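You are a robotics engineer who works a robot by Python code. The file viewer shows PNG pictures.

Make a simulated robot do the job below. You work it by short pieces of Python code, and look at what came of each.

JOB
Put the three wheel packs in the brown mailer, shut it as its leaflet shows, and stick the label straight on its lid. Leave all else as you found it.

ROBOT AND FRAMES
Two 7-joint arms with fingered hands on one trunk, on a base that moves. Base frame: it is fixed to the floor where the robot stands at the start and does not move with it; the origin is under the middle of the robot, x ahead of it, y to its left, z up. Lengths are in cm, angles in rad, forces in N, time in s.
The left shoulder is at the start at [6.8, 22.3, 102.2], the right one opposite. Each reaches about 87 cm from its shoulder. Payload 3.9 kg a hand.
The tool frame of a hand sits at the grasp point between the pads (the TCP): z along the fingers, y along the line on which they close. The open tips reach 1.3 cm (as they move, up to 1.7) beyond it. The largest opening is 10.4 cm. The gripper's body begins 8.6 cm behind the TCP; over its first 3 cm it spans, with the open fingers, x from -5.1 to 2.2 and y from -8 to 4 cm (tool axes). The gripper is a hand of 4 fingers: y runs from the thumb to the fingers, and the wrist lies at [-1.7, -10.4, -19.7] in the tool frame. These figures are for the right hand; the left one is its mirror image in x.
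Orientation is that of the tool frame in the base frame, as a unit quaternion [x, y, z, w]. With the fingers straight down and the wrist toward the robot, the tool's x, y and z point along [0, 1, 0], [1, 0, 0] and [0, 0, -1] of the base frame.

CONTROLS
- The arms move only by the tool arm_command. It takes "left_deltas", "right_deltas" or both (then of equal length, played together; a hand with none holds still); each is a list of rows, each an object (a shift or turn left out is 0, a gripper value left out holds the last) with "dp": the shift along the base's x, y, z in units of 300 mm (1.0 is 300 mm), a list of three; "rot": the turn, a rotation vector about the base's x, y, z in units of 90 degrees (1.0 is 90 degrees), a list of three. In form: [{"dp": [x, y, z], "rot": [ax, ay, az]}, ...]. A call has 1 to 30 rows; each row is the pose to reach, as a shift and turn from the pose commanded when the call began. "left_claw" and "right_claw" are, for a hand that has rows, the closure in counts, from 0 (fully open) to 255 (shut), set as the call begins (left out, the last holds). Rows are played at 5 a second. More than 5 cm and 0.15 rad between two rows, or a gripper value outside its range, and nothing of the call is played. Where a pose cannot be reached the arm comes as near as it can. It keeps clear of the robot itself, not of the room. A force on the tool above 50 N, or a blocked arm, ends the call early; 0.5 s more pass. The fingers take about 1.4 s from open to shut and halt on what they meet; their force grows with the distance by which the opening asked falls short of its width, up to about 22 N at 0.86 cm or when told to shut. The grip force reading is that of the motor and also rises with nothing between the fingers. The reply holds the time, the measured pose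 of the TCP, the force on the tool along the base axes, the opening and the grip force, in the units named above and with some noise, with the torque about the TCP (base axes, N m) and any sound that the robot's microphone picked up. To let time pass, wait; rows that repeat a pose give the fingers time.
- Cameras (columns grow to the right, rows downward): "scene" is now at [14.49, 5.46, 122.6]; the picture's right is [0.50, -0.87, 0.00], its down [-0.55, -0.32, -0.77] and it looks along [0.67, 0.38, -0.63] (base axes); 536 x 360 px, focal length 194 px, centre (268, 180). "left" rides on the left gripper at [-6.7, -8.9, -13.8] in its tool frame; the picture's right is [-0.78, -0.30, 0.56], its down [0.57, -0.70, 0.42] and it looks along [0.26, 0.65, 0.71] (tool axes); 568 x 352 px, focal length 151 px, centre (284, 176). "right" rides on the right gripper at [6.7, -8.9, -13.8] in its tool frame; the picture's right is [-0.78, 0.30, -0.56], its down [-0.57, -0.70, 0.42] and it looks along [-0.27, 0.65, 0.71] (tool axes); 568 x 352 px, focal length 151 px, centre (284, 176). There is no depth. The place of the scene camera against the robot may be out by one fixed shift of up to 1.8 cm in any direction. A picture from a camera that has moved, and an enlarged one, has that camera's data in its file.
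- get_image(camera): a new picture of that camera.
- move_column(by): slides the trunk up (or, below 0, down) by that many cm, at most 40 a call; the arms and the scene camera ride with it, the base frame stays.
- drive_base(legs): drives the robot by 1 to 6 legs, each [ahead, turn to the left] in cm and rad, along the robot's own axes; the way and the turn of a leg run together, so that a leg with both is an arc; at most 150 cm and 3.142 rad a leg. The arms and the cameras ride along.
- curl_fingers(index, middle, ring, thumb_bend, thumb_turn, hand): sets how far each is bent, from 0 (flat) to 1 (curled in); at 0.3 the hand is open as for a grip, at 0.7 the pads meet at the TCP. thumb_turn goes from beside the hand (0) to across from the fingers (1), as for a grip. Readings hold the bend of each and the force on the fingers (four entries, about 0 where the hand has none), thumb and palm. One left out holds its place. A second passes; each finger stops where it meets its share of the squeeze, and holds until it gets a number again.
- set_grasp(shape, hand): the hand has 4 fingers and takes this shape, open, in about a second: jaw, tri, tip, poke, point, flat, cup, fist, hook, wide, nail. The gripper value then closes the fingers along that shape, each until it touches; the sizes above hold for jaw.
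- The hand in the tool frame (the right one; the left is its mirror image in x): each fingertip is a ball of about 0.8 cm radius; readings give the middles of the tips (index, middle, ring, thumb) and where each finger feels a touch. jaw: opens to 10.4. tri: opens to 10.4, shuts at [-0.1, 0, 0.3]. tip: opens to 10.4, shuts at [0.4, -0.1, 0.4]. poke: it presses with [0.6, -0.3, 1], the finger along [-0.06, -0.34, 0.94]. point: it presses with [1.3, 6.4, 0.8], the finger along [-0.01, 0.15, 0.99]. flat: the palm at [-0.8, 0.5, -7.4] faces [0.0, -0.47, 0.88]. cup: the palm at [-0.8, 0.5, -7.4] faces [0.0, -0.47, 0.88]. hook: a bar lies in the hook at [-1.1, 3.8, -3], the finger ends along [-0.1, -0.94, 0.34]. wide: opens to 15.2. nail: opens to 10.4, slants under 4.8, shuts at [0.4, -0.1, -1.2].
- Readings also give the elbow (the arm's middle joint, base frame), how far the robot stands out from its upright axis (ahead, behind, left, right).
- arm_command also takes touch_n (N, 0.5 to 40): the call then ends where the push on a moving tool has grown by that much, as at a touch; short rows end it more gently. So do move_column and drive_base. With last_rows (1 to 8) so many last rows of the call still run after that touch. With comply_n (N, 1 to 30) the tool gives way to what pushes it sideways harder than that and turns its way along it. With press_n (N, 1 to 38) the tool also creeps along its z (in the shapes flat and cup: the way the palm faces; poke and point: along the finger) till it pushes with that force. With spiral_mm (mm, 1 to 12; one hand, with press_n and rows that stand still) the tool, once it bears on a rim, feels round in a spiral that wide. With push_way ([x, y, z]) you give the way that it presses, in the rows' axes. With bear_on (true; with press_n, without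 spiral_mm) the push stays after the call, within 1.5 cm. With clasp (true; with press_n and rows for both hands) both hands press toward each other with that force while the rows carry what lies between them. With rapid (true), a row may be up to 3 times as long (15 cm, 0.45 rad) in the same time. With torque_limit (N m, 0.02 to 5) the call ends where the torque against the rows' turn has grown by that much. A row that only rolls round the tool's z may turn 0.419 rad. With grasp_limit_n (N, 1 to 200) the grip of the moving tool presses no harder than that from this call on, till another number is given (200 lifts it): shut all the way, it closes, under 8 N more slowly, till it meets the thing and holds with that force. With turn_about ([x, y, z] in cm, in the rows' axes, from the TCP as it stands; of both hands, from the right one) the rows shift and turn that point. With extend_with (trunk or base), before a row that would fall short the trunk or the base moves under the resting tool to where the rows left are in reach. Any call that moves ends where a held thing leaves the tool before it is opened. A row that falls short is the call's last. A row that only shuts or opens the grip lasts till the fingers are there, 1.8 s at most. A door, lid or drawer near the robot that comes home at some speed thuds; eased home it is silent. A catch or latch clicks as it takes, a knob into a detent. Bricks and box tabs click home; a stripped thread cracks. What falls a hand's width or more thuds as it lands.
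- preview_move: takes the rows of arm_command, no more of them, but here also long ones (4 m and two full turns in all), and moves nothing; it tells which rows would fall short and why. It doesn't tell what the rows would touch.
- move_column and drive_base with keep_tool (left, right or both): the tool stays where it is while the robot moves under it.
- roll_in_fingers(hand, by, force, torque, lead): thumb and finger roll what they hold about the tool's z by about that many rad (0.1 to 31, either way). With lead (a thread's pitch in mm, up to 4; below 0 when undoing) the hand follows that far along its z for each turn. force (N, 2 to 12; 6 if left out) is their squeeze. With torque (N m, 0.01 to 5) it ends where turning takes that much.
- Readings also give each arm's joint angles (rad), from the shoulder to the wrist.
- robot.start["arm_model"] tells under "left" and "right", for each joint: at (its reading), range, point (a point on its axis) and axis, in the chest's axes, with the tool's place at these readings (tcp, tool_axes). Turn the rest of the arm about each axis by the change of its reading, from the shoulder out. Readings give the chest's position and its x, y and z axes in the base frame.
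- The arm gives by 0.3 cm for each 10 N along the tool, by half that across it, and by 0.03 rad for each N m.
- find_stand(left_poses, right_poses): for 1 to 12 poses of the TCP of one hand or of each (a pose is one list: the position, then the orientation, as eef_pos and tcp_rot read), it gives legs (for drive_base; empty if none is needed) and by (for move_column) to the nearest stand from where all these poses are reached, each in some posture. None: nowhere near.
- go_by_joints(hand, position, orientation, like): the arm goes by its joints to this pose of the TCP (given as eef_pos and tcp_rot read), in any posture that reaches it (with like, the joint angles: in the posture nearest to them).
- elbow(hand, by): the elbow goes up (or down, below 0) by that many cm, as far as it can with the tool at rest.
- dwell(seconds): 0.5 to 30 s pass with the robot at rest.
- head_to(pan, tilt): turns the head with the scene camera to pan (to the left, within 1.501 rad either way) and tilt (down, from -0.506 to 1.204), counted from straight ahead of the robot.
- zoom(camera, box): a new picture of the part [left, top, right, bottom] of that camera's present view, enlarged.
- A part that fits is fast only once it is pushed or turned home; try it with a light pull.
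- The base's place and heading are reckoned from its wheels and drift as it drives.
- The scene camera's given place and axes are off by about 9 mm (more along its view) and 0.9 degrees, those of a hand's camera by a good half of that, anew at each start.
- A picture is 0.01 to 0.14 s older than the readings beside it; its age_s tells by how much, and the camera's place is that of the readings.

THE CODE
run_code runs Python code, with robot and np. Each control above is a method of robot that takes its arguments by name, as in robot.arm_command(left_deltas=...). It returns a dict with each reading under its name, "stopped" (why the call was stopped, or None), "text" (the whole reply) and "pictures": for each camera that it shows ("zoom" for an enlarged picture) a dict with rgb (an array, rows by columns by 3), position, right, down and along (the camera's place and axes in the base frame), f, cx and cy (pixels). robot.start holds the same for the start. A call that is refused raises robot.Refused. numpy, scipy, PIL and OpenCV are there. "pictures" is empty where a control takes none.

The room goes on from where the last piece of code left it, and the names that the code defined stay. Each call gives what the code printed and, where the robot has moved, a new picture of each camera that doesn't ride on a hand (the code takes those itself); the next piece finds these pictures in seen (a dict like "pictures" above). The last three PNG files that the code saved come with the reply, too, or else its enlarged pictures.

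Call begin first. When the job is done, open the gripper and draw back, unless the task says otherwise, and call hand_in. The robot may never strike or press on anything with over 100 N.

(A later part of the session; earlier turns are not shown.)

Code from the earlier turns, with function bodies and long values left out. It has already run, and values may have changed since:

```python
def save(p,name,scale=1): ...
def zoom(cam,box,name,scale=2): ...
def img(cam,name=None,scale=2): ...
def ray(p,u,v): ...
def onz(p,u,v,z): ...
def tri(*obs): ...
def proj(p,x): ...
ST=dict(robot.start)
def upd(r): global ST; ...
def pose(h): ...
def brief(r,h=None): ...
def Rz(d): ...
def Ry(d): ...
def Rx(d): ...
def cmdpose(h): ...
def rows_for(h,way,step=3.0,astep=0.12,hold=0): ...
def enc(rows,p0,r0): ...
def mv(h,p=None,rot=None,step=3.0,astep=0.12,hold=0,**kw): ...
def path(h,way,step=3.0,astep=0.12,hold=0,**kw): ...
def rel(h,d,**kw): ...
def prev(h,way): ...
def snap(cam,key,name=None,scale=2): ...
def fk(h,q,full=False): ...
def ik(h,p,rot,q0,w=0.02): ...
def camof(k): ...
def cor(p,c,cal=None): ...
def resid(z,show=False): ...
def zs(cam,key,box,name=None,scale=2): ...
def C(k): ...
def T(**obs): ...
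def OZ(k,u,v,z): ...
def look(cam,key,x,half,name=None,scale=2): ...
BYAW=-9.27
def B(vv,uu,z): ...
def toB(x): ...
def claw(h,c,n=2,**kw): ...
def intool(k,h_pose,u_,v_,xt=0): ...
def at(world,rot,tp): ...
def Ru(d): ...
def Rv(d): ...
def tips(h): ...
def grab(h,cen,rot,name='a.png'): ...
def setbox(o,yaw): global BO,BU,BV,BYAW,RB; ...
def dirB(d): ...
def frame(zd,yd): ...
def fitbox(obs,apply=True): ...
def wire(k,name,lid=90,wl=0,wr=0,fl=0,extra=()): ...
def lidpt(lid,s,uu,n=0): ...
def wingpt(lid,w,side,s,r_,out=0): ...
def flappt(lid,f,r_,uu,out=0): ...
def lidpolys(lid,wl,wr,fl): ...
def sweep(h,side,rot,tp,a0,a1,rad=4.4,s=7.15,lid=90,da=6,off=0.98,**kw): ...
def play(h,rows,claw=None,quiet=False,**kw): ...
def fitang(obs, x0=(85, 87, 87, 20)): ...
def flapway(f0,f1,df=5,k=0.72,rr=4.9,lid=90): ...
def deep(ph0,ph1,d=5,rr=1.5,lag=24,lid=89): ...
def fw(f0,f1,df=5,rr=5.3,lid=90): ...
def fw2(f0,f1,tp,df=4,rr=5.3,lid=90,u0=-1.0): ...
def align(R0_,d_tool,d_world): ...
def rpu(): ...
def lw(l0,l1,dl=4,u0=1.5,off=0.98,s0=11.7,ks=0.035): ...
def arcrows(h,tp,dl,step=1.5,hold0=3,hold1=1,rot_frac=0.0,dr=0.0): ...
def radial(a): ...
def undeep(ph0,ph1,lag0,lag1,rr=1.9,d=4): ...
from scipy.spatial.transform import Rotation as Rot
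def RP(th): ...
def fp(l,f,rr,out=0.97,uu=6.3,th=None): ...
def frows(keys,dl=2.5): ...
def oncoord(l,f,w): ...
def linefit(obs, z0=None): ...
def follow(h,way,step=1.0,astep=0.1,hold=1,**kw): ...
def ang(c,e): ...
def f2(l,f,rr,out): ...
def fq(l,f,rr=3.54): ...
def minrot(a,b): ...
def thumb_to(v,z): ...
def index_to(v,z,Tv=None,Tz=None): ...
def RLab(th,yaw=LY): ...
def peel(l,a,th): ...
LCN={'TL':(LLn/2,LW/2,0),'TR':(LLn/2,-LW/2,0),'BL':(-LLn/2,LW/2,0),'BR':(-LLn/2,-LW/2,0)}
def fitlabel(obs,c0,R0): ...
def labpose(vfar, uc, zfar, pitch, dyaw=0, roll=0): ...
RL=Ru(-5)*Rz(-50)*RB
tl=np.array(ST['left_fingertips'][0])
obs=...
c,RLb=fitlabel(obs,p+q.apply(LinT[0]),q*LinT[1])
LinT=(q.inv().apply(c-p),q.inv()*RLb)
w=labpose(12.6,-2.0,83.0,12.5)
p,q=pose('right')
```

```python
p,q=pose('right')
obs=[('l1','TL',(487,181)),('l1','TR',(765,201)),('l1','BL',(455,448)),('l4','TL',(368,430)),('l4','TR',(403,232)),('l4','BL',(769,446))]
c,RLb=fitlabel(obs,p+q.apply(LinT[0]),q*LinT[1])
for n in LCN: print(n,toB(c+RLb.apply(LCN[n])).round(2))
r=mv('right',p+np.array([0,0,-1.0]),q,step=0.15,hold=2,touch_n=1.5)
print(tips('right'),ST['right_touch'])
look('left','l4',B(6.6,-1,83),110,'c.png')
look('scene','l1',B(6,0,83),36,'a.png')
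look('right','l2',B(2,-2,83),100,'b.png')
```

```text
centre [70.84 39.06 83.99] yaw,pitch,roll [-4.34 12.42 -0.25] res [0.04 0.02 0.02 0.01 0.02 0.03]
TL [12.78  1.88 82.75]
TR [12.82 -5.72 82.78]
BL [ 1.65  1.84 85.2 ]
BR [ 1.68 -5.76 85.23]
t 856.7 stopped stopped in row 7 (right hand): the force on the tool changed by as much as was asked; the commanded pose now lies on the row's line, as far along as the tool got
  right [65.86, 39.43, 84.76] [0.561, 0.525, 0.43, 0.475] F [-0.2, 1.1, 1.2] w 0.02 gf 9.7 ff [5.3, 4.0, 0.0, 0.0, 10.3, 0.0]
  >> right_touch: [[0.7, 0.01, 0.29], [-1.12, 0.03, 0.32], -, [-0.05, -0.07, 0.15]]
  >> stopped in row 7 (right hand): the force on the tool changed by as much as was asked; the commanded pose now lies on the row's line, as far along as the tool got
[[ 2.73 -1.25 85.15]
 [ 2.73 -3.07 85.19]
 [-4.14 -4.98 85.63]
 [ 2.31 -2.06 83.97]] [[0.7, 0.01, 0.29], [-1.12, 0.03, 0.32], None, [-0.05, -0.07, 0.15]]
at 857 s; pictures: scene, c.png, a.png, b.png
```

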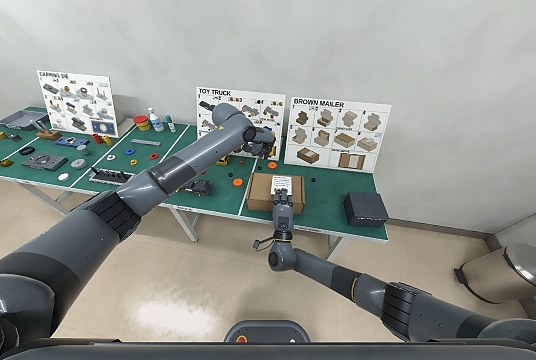

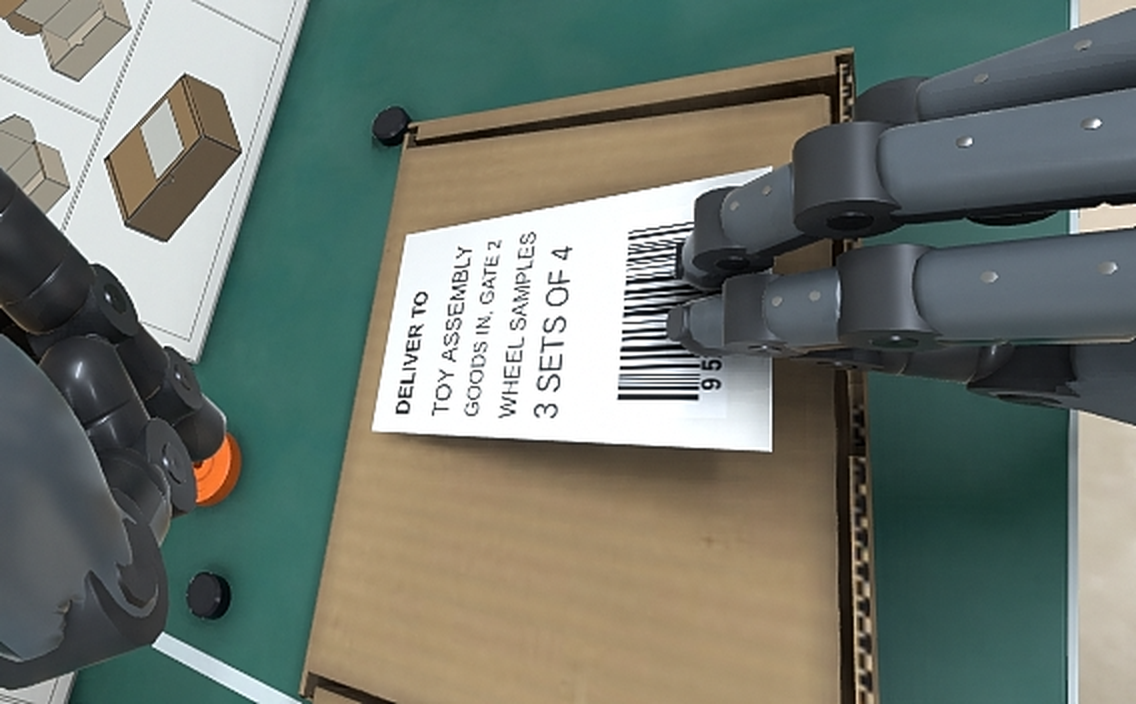

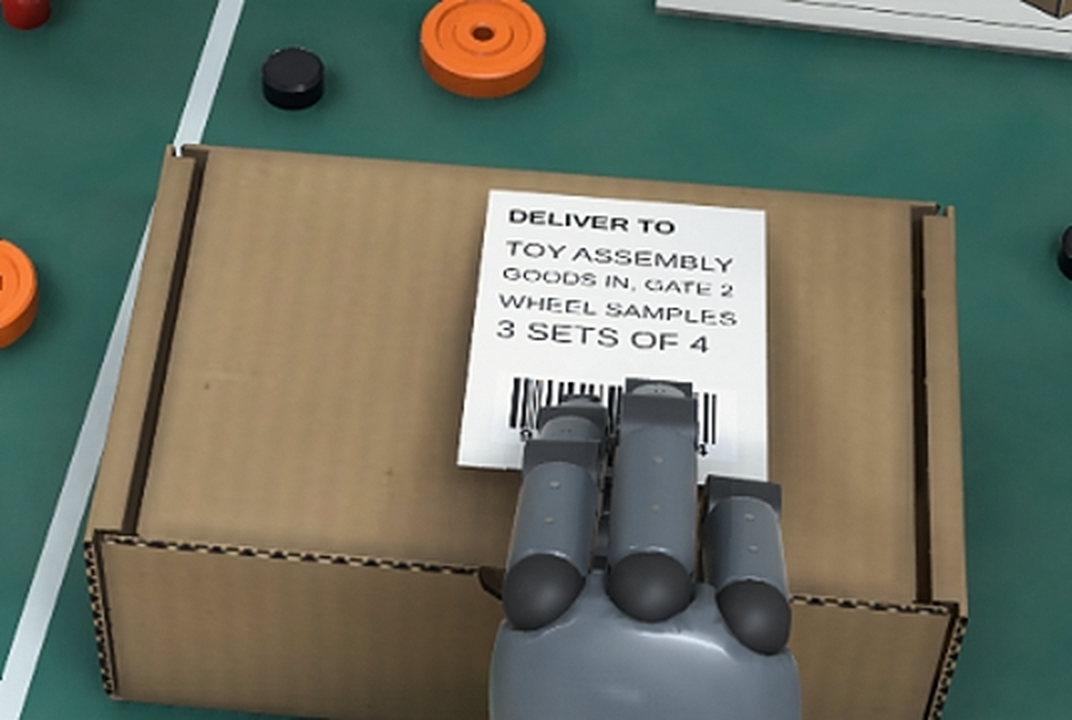

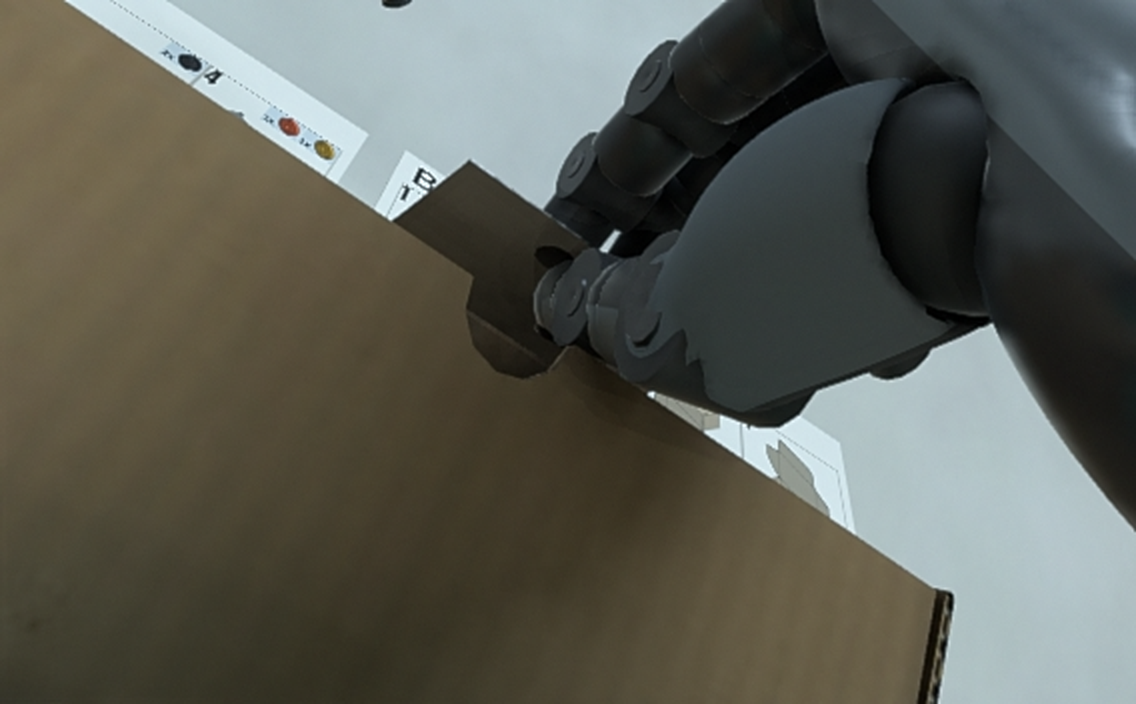

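```python
p,q=pose('right')
obs=[('l1','TL',(490,190)),('l1','TR',(767,211)),('l1','BL',(457,465)),('l4','TL',(371,431)),('l4','TR',(407,234)),('l4','BL',(772,451)),('l4','BR',(772,166))]
c,RLb=fitlabel(obs,p+q.apply(LinT[0]),q*LinT[1])
for n in LCN: print(n,toB(c+RLb.apply(LCN[n])).round(2))
print(ST['right_bend'])
r=mv('right',p+(B(-0.1,0,0.15)-B(0,0,0)),q,step=0.2,hold=1)
r=path('left',[(at(B(11.6,-2,89),RL,tl),RL),(at(B(11.6,-2,84.6),RL,tl),RL)],step=1.5,hold=1)
print(tips('left')[0])
look('left','l4',B(7,-2,83),150,'c.png')
look('scene','l1',B(6,0,83),36,'a.png')
```

```text
centre [70.84 38.98 83.49] yaw,pitch,roll [-4.45 11.24 -0.41] res [0.06 0.05 0.05 0.06 0.05 0.03 0.04]
TL [12.82  1.78 82.35]
TR [12.84 -5.82 82.4 ]
BL [ 1.64  1.77 84.57]
BR [ 1.66 -5.83 84.63]
[0.71, 0.71, 1.0, 0.71, 1.0]
t 857.1 stopped None
  right [65.75, 39.5, 84.87] [0.56, 0.524, 0.431, 0.475] F [0.4, -0.2, -1.1] w 0.02 gf 10.2 ff [5.2, 3.9, 0.0, 0.1, 9.0, 0.1]
  >> right_touch: [[0.77, -0.03, 0.31], [-1.07, -0.08, 0.38], -, [-0.13, -0.15, 0.22]]
t 859.3 stopped None
  left [75.85, 38.9, 84.91] [0.952, 0.302, 0.039, 0.016] F [-0.6, -0.8, -0.2] w 0.01 gf 0.1 ff [0.1, 0.0, 0.0, 0.1, 0.0, 0.0]
  >> right_touch: [[0.76, 0.06, 0.23], [-1.08, -0.04, 0.31], -, [-0.01, -0.08, 0.32]]
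[11.69 -2.14 84.48]
at 859 s; pictures: scene, c.png, a.png
```

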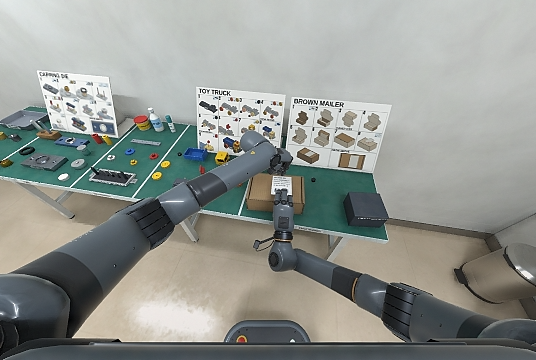

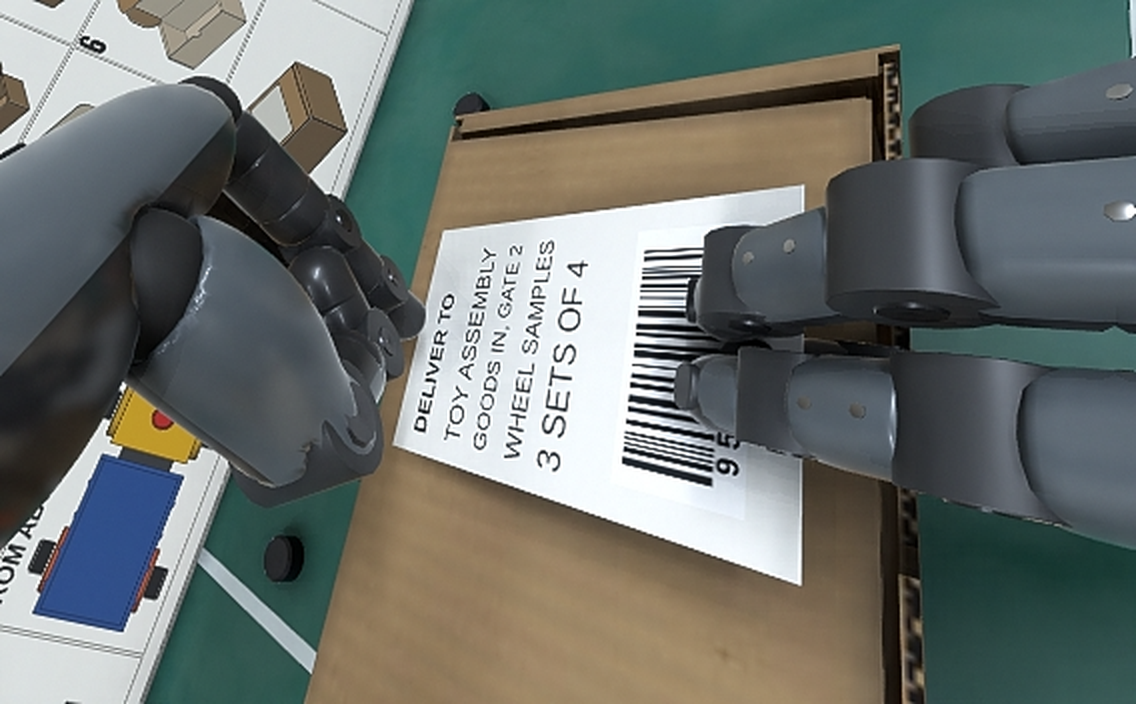

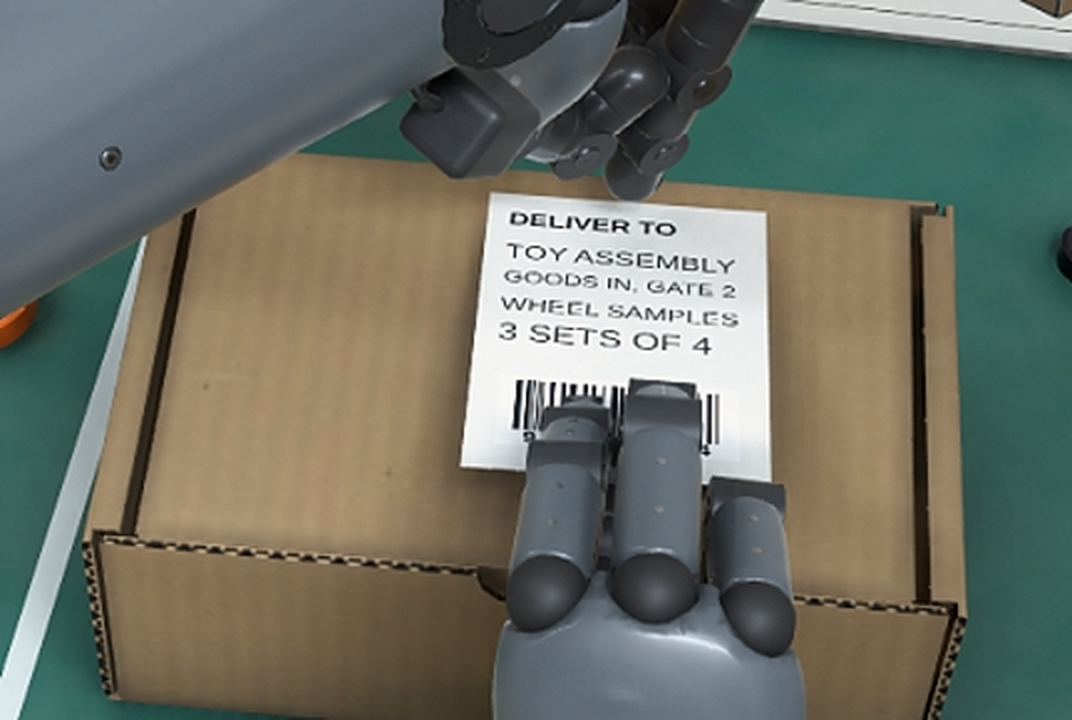

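```python
r=mv('left',at(B(11.4,-2,83.7),RL,tl),RL,step=0.25,touch_n=1.2)
p,q=pose('left')
r=play('left',[(p,q)]*10,press_n=2,bear_on=True,push_way=[0,0,-1])
print(tips('left')[0],ST['left_finger forces'])
if not r['stopped'] and ST['left_finger forces'][0]>0.7:
    r=upd(robot.curl_fingers(hand='right',index=0.58,middle=0.58))
    r=upd(robot.dwell(seconds=1))
    print(r['stopped'],tips('right'),ST['right_finger forces'],ST['left_finger forces'],ST['right_bend'])
look('left','l4',B(7,-2,83),150,'c.png')
look('scene','l1',B(6,0,83),36,'a.png')
look('right','l2',B(2,-2,83),100,'b.png')
```

```text
t 860.6 stopped None
  left [75.5, 39.13, 84.21] [0.951, 0.305, 0.041, 0.017] F [0.4, -0.1, 0.1] w 0.01 gf 0.1 ff [0.0, 0.0, 0.0, 0.0, 0.0, 0.0]
  >> right_touch: [[0.69, -0.02, 0.34], [-1.12, -0.13, 0.27], -, [0.03, -0.02, 0.3]]
t 862.7 stopped None
  left [75.57, 39.2, 84.13] [0.951, 0.305, 0.041, 0.017] F [-0.6, 2.3, 1.2] w 0.01 gf 0.2 ff [1.6, 0.0, 0.0, 0.0, 0.0, 0.1]
  >> left_touch: [[-1.1, 0.31, 1.17], -, -, -]
  >> right_touch: [[0.75, -0.08, 0.36], [-1.19, -0.11, 0.31], -, [0.02, -0.14, 0.3]]
[11.39 -1.87 83.7 ] [1.6, 0.0, 0.0, 0.0, 0.0, 0.1]
None [[ 2.98 -1.15 86.89]
 [ 3.03 -3.06 86.96]
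 [-4.21 -5.01 85.66]
 [ 2.29 -2.09 83.99]] [0.0, 0.1, 0.1, 0.0, 0.6, 0.0] [2.5, 0.0, 0.0, 0.0, 0.0, 0.0] [0.59, 0.59, 1.0, 0.72, 1.0]
at 865 s; pictures: scene, c.png, a.png, b.png
```

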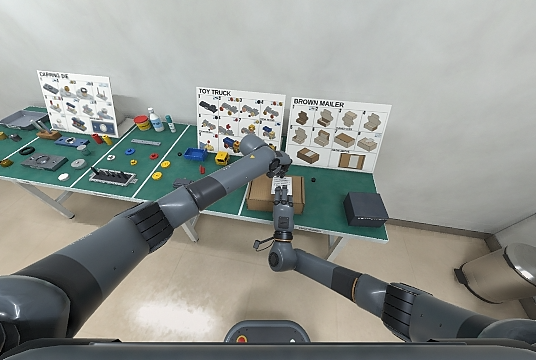

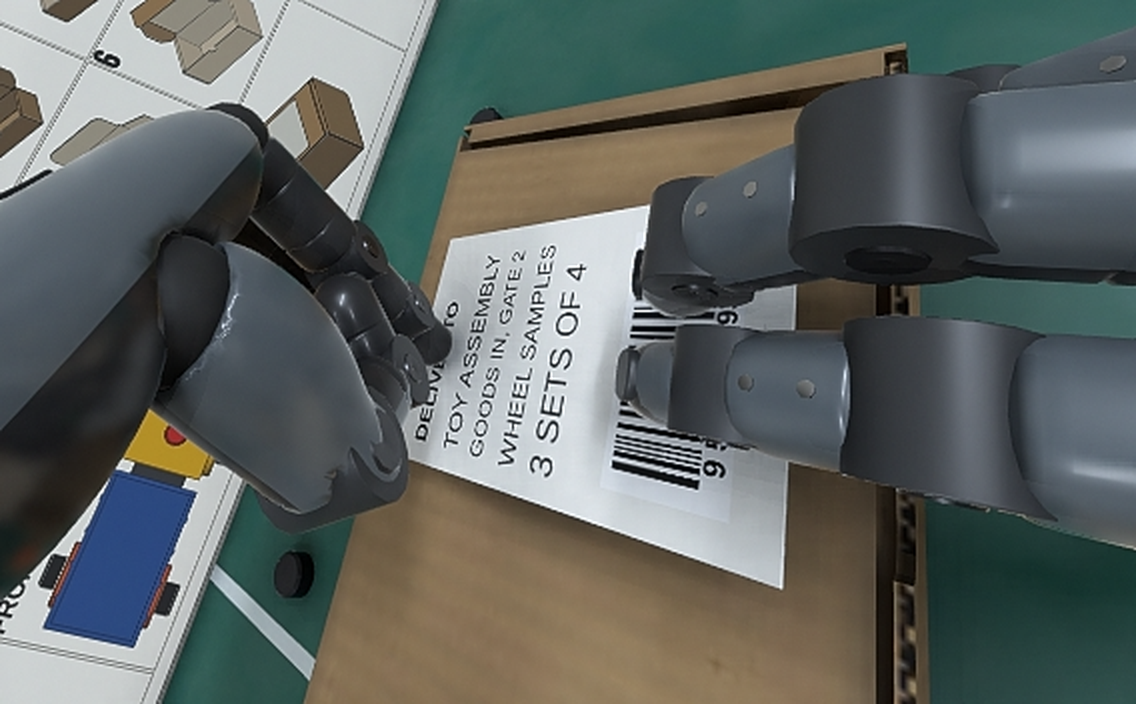

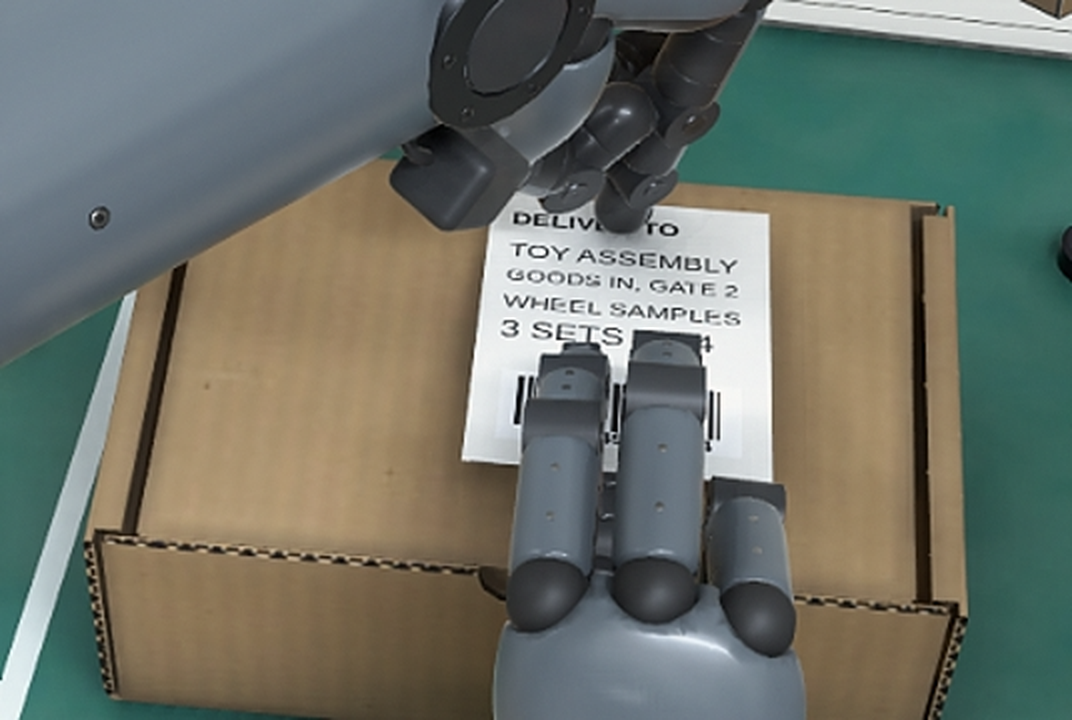

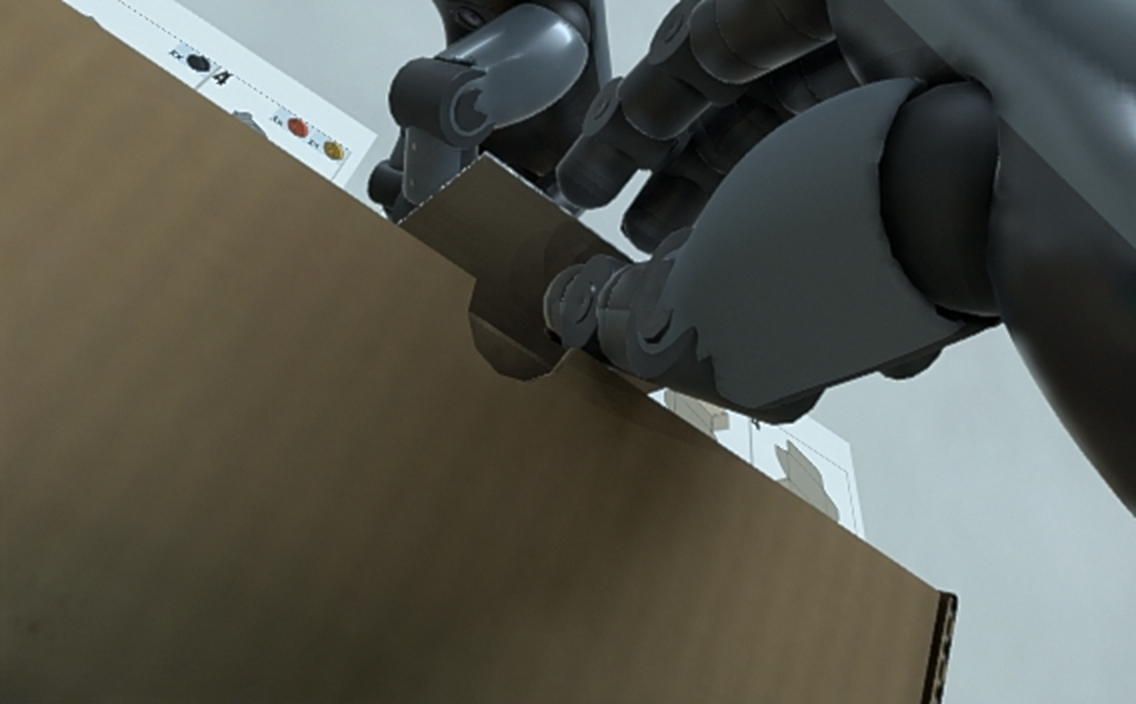

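```python
p,q=pose('right'); dv=B(-1,0,0)-B(0,0,0)
way=[(p+dv*x+np.array([0,0,min(x,1)*0.12]),q) for x in np.arange(0.2,2.61,0.2)]+[(p+dv*4+np.array([0,0,0.3]),q)]
r=follow('right',way,step=0.5)
print(tips('right')[3],ST['right_finger forces'],tips('left')[0],ST['left_finger forces'])
look('left','l4',B(7,-2,83),150,'c.png')
look('scene','l1',B(6,0,83),36,'a.png')
```

```text
t 868.7 stopped None
  right [61.7, 39.82, 85.2] [0.56, 0.524, 0.431, 0.476] F [0.2, 0.7, -0.3] w 1.8 gf 0.1 ff [0.1, 0.0, 0.0, 0.0, 0.1, 0.1]
  >> left_touch: [[-1.08, 0.16, 1.12], -, -, -]
[-1.75 -1.9  84.47] [0.1, 0.0, 0.0, 0.0, 0.1, 0.1] [11.35 -1.87 83.3 ] [1.7, 0.0, 0.1, 0.0, 0.0, 0.1]
at 869 s; pictures: scene, c.png, a.png
```

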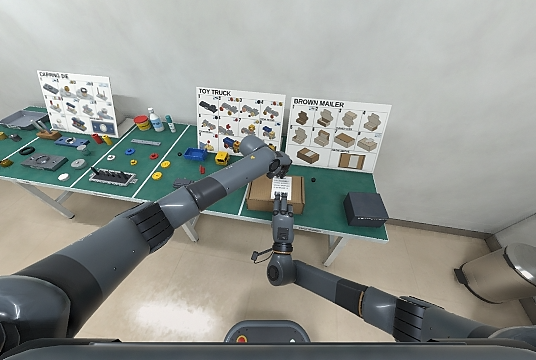

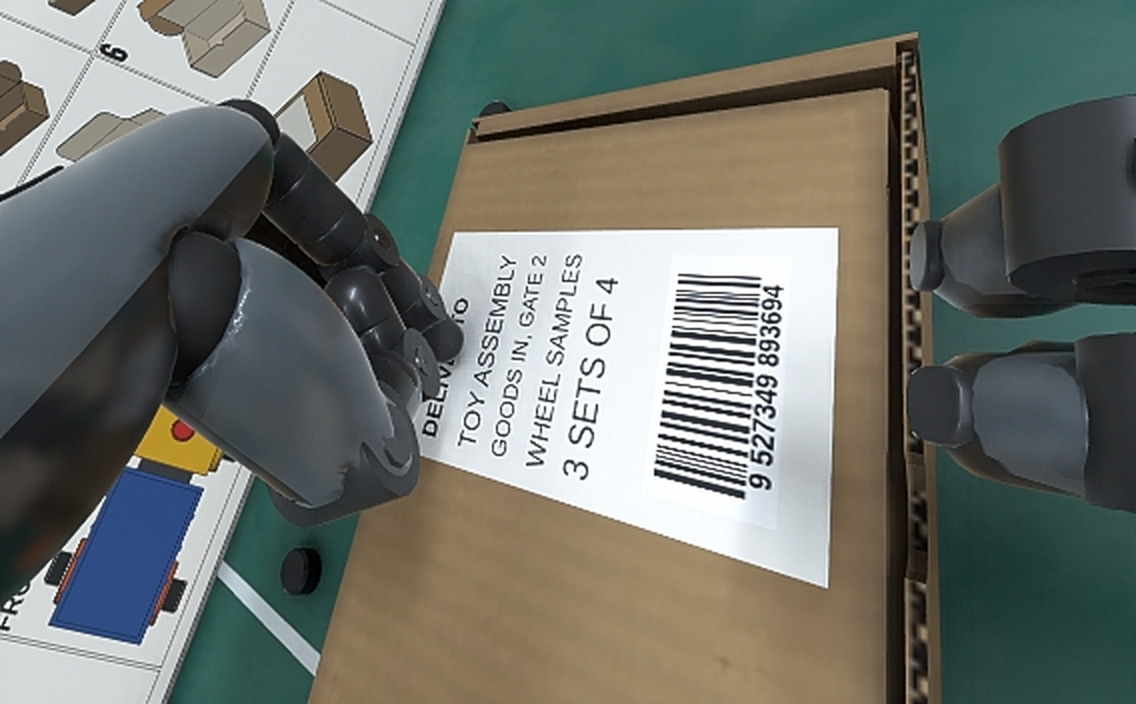

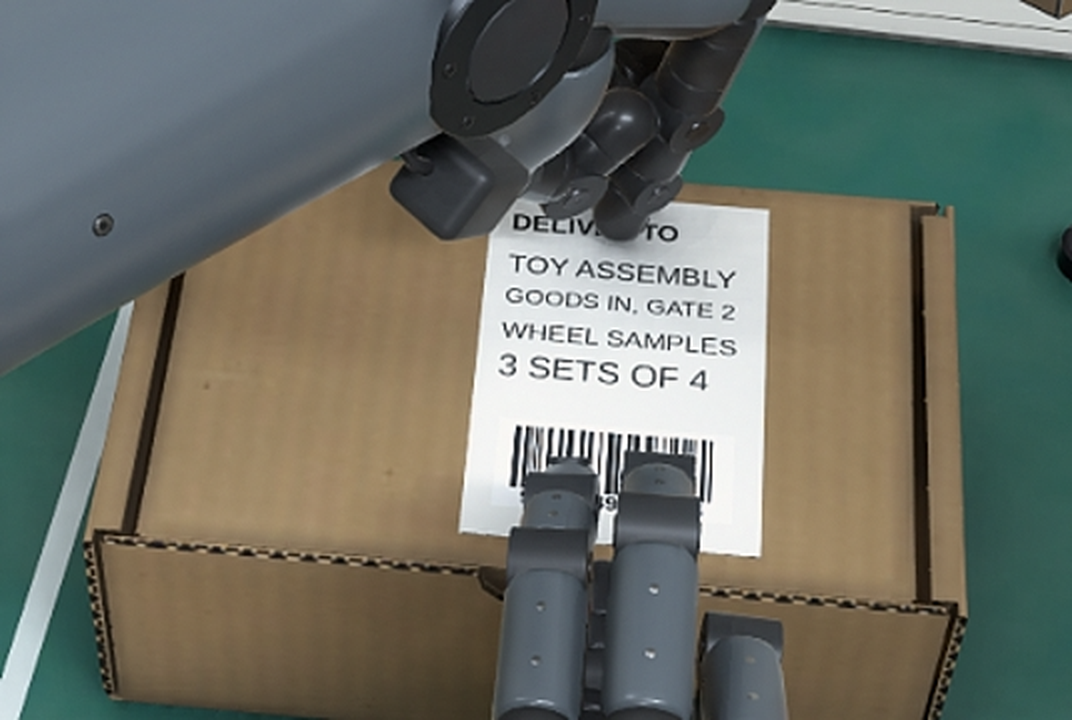

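```python
p,q=pose('right')
r=path('right',[(p+dv*4+np.array([0,0,2]),q),(np.array([54,22,93.]),RLab(35))],step=2.5)
def poke(v,u_,F=7,n=7):
    r=follow('left',[(pose('left')[0]+np.array([0,0,0.5]),RL),(np.r_[pose('left')[0][:2],at(B(v,u_,84.3),RL,tl)[2]],RL),(at(B(v,u_,84.3),RL,tl),RL)],step=1.5,hold=0)
    r=mv('left',at(B(v,u_,82.3),RL,tl),RL,step=0.3,touch_n=2.5,quiet=True)
    p,q=pose('left')
    r=play('left',[(p,q)]*n,press_n=F,push_way=[0,0,-1],quiet=True)
    print((v,u_),tips('left')[0],ST['left_finger forces'][0],r['stopped'],[l for l in r['text'].split('\n') if 'sound' in l or 'hear' in l])
p,q=pose('left')
r=play('left',[(p,q)]*8,press_n=7,push_way=[0,0,-1]); print(r['text'][-400:])
poke(7.2,-2)
r=follow('left',[(pose('left')[0]+np.array([0,0,0.5]),RL),(at(B(11.3,5,93),RL,tl),RL)],step=1.5)
look('left','l4',B(6.6,-1,83),110,'c.png')
look('scene','l1',B(6,0,83),36,'a.png')
```

```text
t 871.2 stopped None
  right [54.12, 22.1, 93.14] [0.642, 0.612, 0.322, 0.332] F [0.2, 0.2, -0.2] w 1.8 gf 0.0 ff [0.0, 0.0, 0.0, 0.0, 0.1, 0.0]
  >> left_touch: [[-1.17, 0.27, 1.05], -, -, -]
t 873.1 stopped None
  left [75.38, 39.13, 83.62] [0.951, 0.305, 0.042, 0.02] F [-0.2, 1.0, 7.9] w 0.01 gf 0.1 ff [8.4, 0.0, 0.0, 0.0, 0.0, 0.0]
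  >> left_touch: [[-1.11, 0.33, 1.11], -, -, -]
-1.384, -1.164, 2.194]
right_elbow: [15.97, -5.1, 110.59]
left joints allow a turn about the tool's z of: [0.698, -1.571]
trunk travel left (down, up): [-69.2, 24.8]
robot x, y, heading: [9.97, 42.77, 0.016]
stands out: [70.4, 23.9, 33.1, 55.7]
chest position: [9.97, 42.91, 123.98]
chest axes: [[0.9998, 0.0189, 0.001], [-0.0189, 0.9998, -0.0002], [-0.0011, 0.0001, 1.0]]
head pan, tilt: [0.0, 0.85]
t 874.6 stopped None
  left [71.55, 39.56, 84.33] [0.951, 0.306, 0.04, 0.013] F [-0.2, -0.1, 0.4] w 0.01 gf 0.0 ff [0.1, 0.0, 0.0, 0.1, 0.0, 0.1]
(7.2, -2) [ 7.24 -2.08 83.28] 6.1 None []
t 880.1 stopped None
  left [76.27, 46.13, 92.86] [0.952, 0.304, 0.039, 0.015] F [-0.2, 0.3, -0.3] w 0.01 gf 0.2 ff [0.0, 0.0, 0.0, 0.0, 0.0, 0.1]
at 880 s; pictures: scene, c.png, a.png
```

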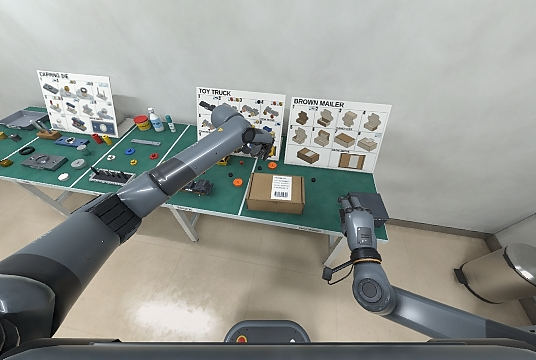

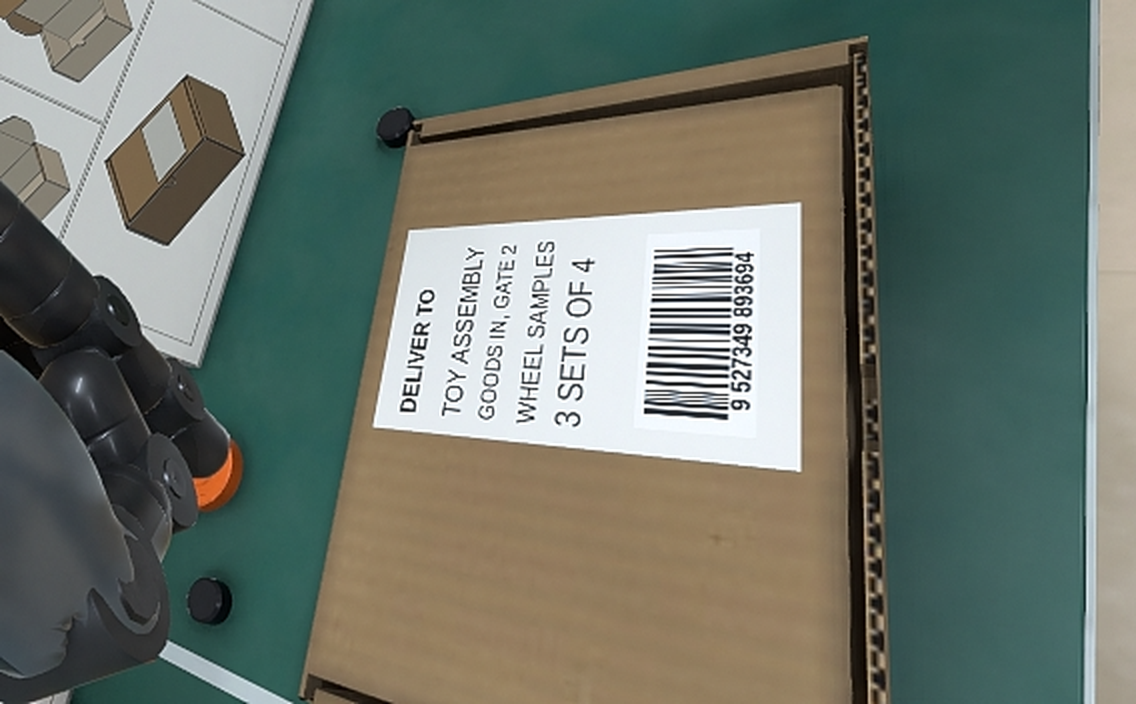

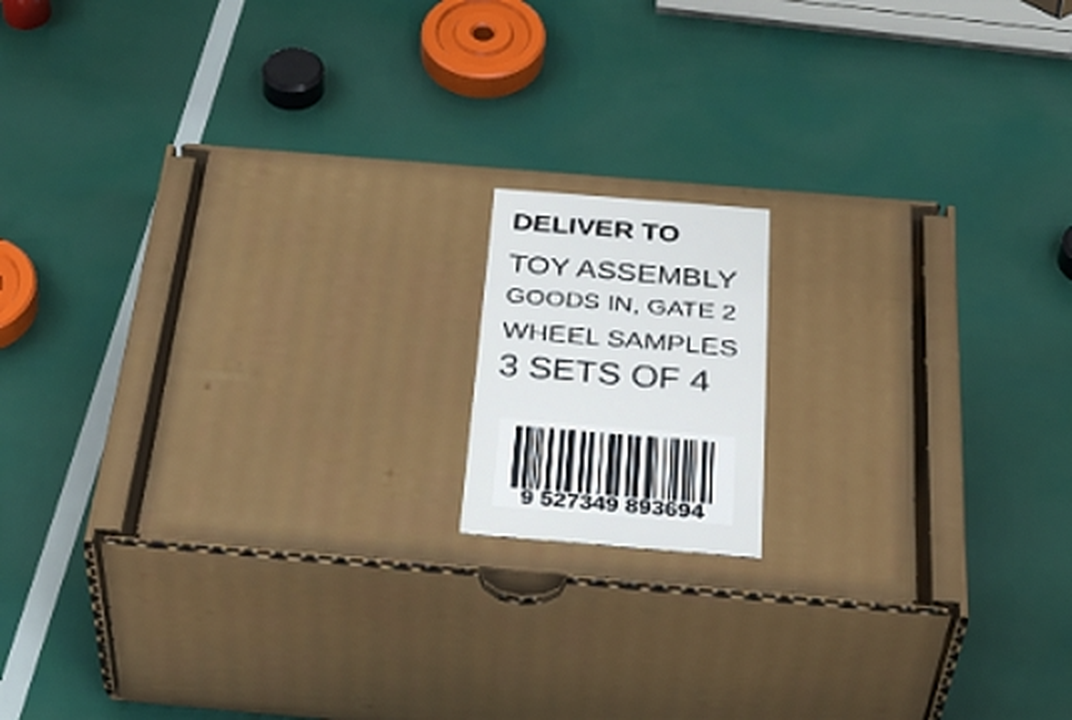

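```python
r=mv('left',at(B(11.9,0.7,85),RL,tl),RL,step=1.5)
pts=[(11.9,0.7),(11.9,-4.9),(9.5,-4.9),(9.5,-2.1),(9.5,0.7),(7.1,0.7),(7.1,-4.9),(4.8,-4.9),(4.8,-2.1),(4.8,0.7),(2.5,0.7),(2.5,-2.1),(2.5,-4.9)]
import io,contextlib
for v_,u_ in pts:
    buf=io.StringIO()
    with contextlib.redirect_stdout(buf): poke(v_,u_,F=8,n=7)
    print(buf.getvalue().strip().split('\n')[-1])
r=follow('left',[(pose('left')[0]+np.array([0,0,0.5]),RL),(pose('left')[0]+np.array([0,0,3]),RL),(at(B(11.3,5,93),RL,tl),RL)],step=1.5)
r=upd(robot.dwell(seconds=3))
look('left','l4',B(6.6,0,83),140,'c.png')
look('scene','l1',B(6,0,82),38,'a.png')
look('right','l2',B(6,-2,81),110,'b.png')
```

```text
t 881.7 stopped None
  left [76.14, 41.52, 85.49] [0.952, 0.304, 0.039, 0.015] F [0.0, 0.4, 0.8] w 0.01 gf 0.0 ff [0.1, 0.0, 0.0, 0.0, 0.1, 0.1]
(11.9, 0.7) [12.01  0.79 83.49] 7.9 None []
(11.9, -4.9) [11.82 -4.86 83.43] 8.0 None []
(9.5, -4.9) [ 9.55 -4.95 83.34] 7.5 None []
(9.5, -2.1) [ 9.55 -2.29 83.37] 8.2 None []
(9.5, 0.7) [ 9.58  0.68 83.37] 7.3 None []
(7.1, 0.7) [ 7.07  0.66 83.27] 8.3 None []
(7.1, -4.9) [ 7.14 -5.01 83.2 ] 8.3 None []
(4.8, -4.9) [ 5.08 -4.88 83.1 ] 7.8 None []
(4.8, -2.1) [ 4.75 -2.07 83.28] 8.1 None []
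(4.8, 0.7) [ 5.05  0.56 83.3 ] 8.5 None []
(2.5, 0.7) [ 2.22  0.73 83.1 ] 7.7 None []
(2.5, -2.1) [ 2.16 -1.41 82.96] 3.8 None []
(2.5, -4.9) [ 2.26 -4.95 83.02] 8.4 None []
t 942.6 stopped None
  left [75.93, 46.25, 93.06] [0.953, 0.301, 0.039, 0.017] F [0.1, -0.2, -0.1] w 0.01 gf 0.2 ff [0.1, 0.0, 0.0, 0.1, 0.0, 0.1]
at 946 s; pictures: scene, c.png, a.png, b.png
```

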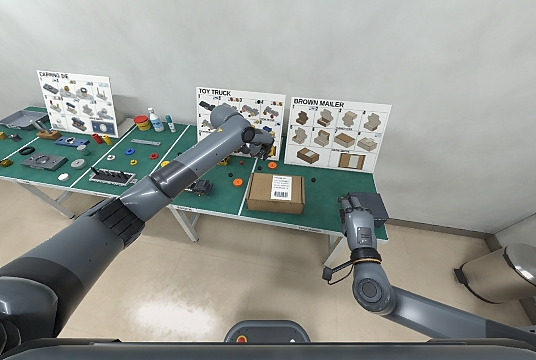

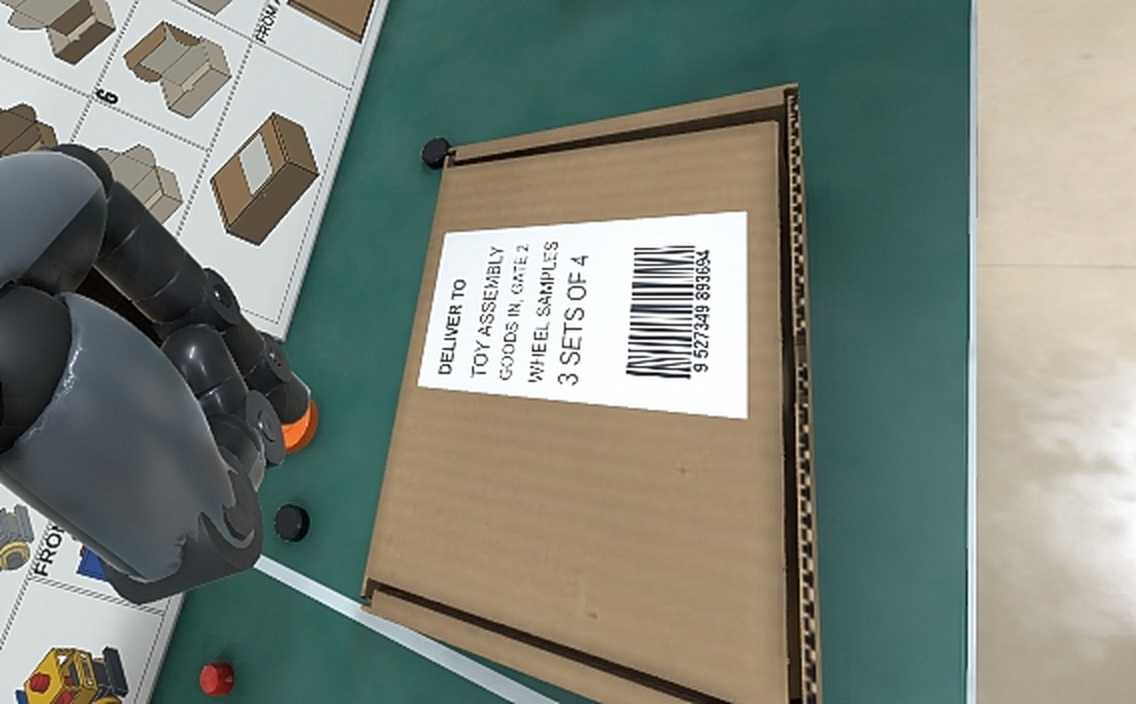

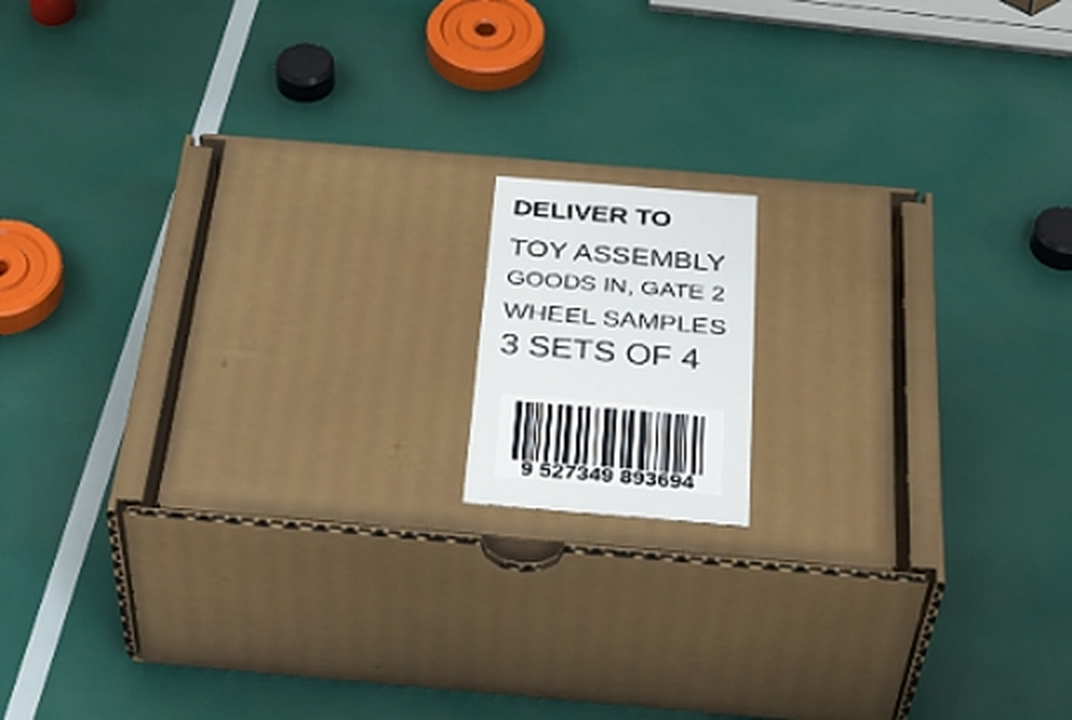

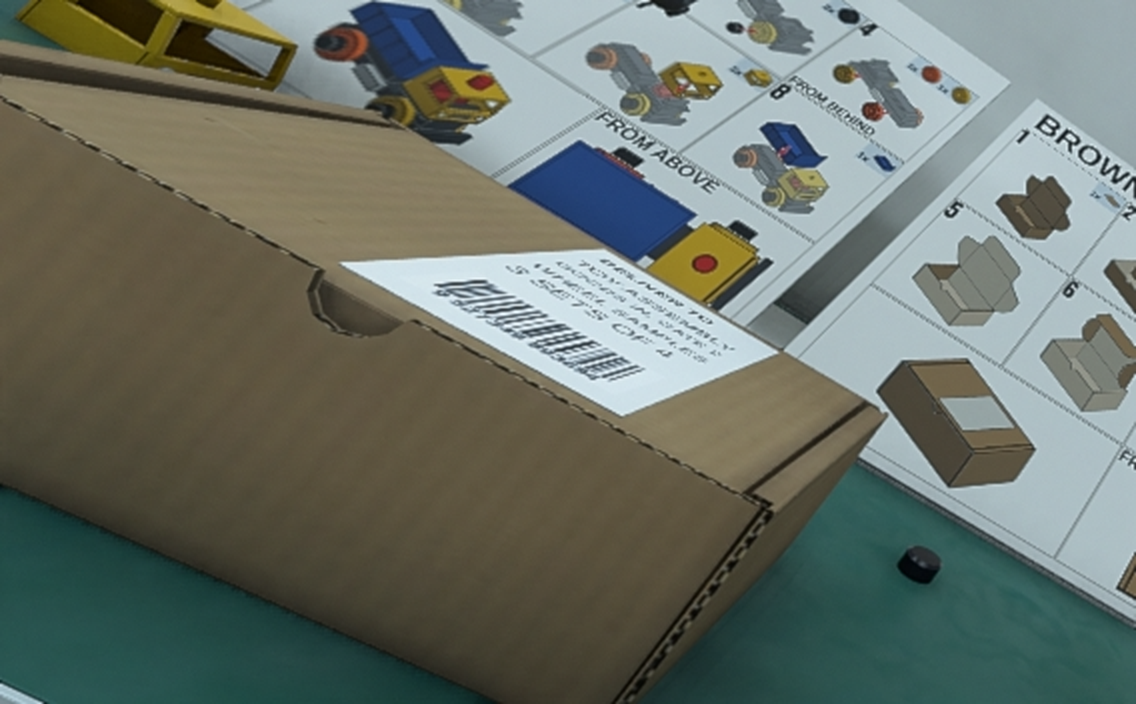

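```python
fitbox([('l1','FLt',(107,510)),('l1','FRt',(946,582)),('l1','BLt',(186,136)),('l1','BRt',(933,194)),('l1','FLb',(132,657)),('l4','BLt',(362,607)),('l4','BRt',(448,148)),('l4','FRt',(798,84))])
obs=[('l1','TL',(497,176)),('l1','TR',(757,196)),('l1','BL',(463,501)),('l1','BR',(749,526)),('l4','TL',(417,386)),('l4','TR',(445,233)),('l4','BL',(747,418)),('l4','BR',(747,211)),('l2','BL',(340,262)),('l2','BR',(622,415)),('l2','TL',(597,250)),('l2','TR',(777,352))]
c,RLb=fitlabel(obs,B(7,-2,82.4),Rot.from_euler('z',BYAW,degrees=True))
for n in LCN: print(n,toB(c+RLb.apply(LCN[n])).round(2))
# in one picture only: label edges against lid edges
def d2(k,a,b,za,zb):
    d=OZ(k,*b,zb)-OZ(k,*a,za); return round(np.degrees(np.arctan2(d[1],d[0])),2)
print('lid back',d2('l4',(368,580),(445,166),82.55,82.55),'label far',d2('l4',(417,386),(445,233),82.55,82.55))
print('lid front',d2('l4',(789,690),(777,121),82.1,82.1),'label near',d2('l4',(747,418),(747,211),82.12,82.12))
print('lid back',d2('l1',(225,136),(890,189),82.55,82.55),'label far',d2('l1',(497,176),(757,196),82.55,82.55))
print('lid corners',[toB(OZ('l4',*px,z_)).round(2) for px,z_ in[((368,580),82.55),((445,166),82.55),((777,121),82.1)]])
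```

```text
box [63.82 41.53 -4.5 ] res [0.23 0.22 0.09 0.06 0.04 0.17 0.25 0.04]
centre [70.65 39.   82.32] yaw,pitch,roll [-4.16 -1.7  -0.19] res [0.13 0.1  0.08 0.09 0.22 0.18 0.21 0.14 0.18 0.22 0.37 0.27]
TL [12.69  1.84 82.48]
TR [12.74 -5.76 82.51]
BL [ 1.3   1.78 82.14]
BR [ 1.34 -5.82 82.17]
lid back -94.03 label far -94.3
lid front -94.4 label near -94.47
lid back -94.67 label far -94.4
lid corners [array([13.38,  9.78, 82.55]), array([13.54, -9.85, 82.55]), array([ 0.59, -9.69, 82.1 ])]
at 946 s; pictures: none, as the robot has not moved
```

```python
def stroke(v,u0,u1,F=5):
    r=follow('left',[(pose('left')[0]+np.array([0,0,0.5]),RL),(at(B(v,u0,84.3),RL,tl),RL)],step=1.5,hold=0,quiet=True)
    r=mv('left',at(B(v,u0,82.3),RL,tl),RL,step=0.3,touch_n=2.5,quiet=True)
    p,q=pose('left'); d=B(0,u1-u0,0)-B(0,0,0); n=int(abs(u1-u0)/0.45)
    r=play('left',[(p,q)]*3+[(p+d*(i+1)/n,q) for i in range(n)]+[(p+d,q)],press_n=F,push_way=[0,0,-1],quiet=True)
    print(v,tips('left')[0],ST['left_wrist_force'],r['stopped'])
r=mv('left',at(B(8.2,1.0,85),RL,tl),RL,step=1.5)
stroke(8.2,1.0,-5.1)
r=follow('left',[(pose('left')[0]+np.array([0,0,0.5]),RL),(pose('left')[0]+np.array([0,0,3]),RL),(at(B(11.3,5,93),RL,tl),RL)],step=1.5)
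look('scene','l5',B(6,0,82),38,'a.png')
```

```text
t 947.3 stopped None
  left [73.0, 42.36, 85.3] [0.952, 0.303, 0.04, 0.017] F [0.4, 0.2, 0.3] w 0.01 gf 0.1 ff [0.0, 0.0, 0.0, 0.1, 0.0, 0.0]
8.2 [ 8.24 -5.3  83.28] [-0.3, 1.4, 4.9] None
t 956.7 stopped None
  left [76.23, 46.07, 93.11] [0.952, 0.304, 0.04, 0.016] F [0.3, -0.4, 0.0] w 0.01 gf 0.1 ff [0.0, 0.1, 0.0, 0.0, 0.1, 0.0]
at 957 s; pictures: scene, a.png
```

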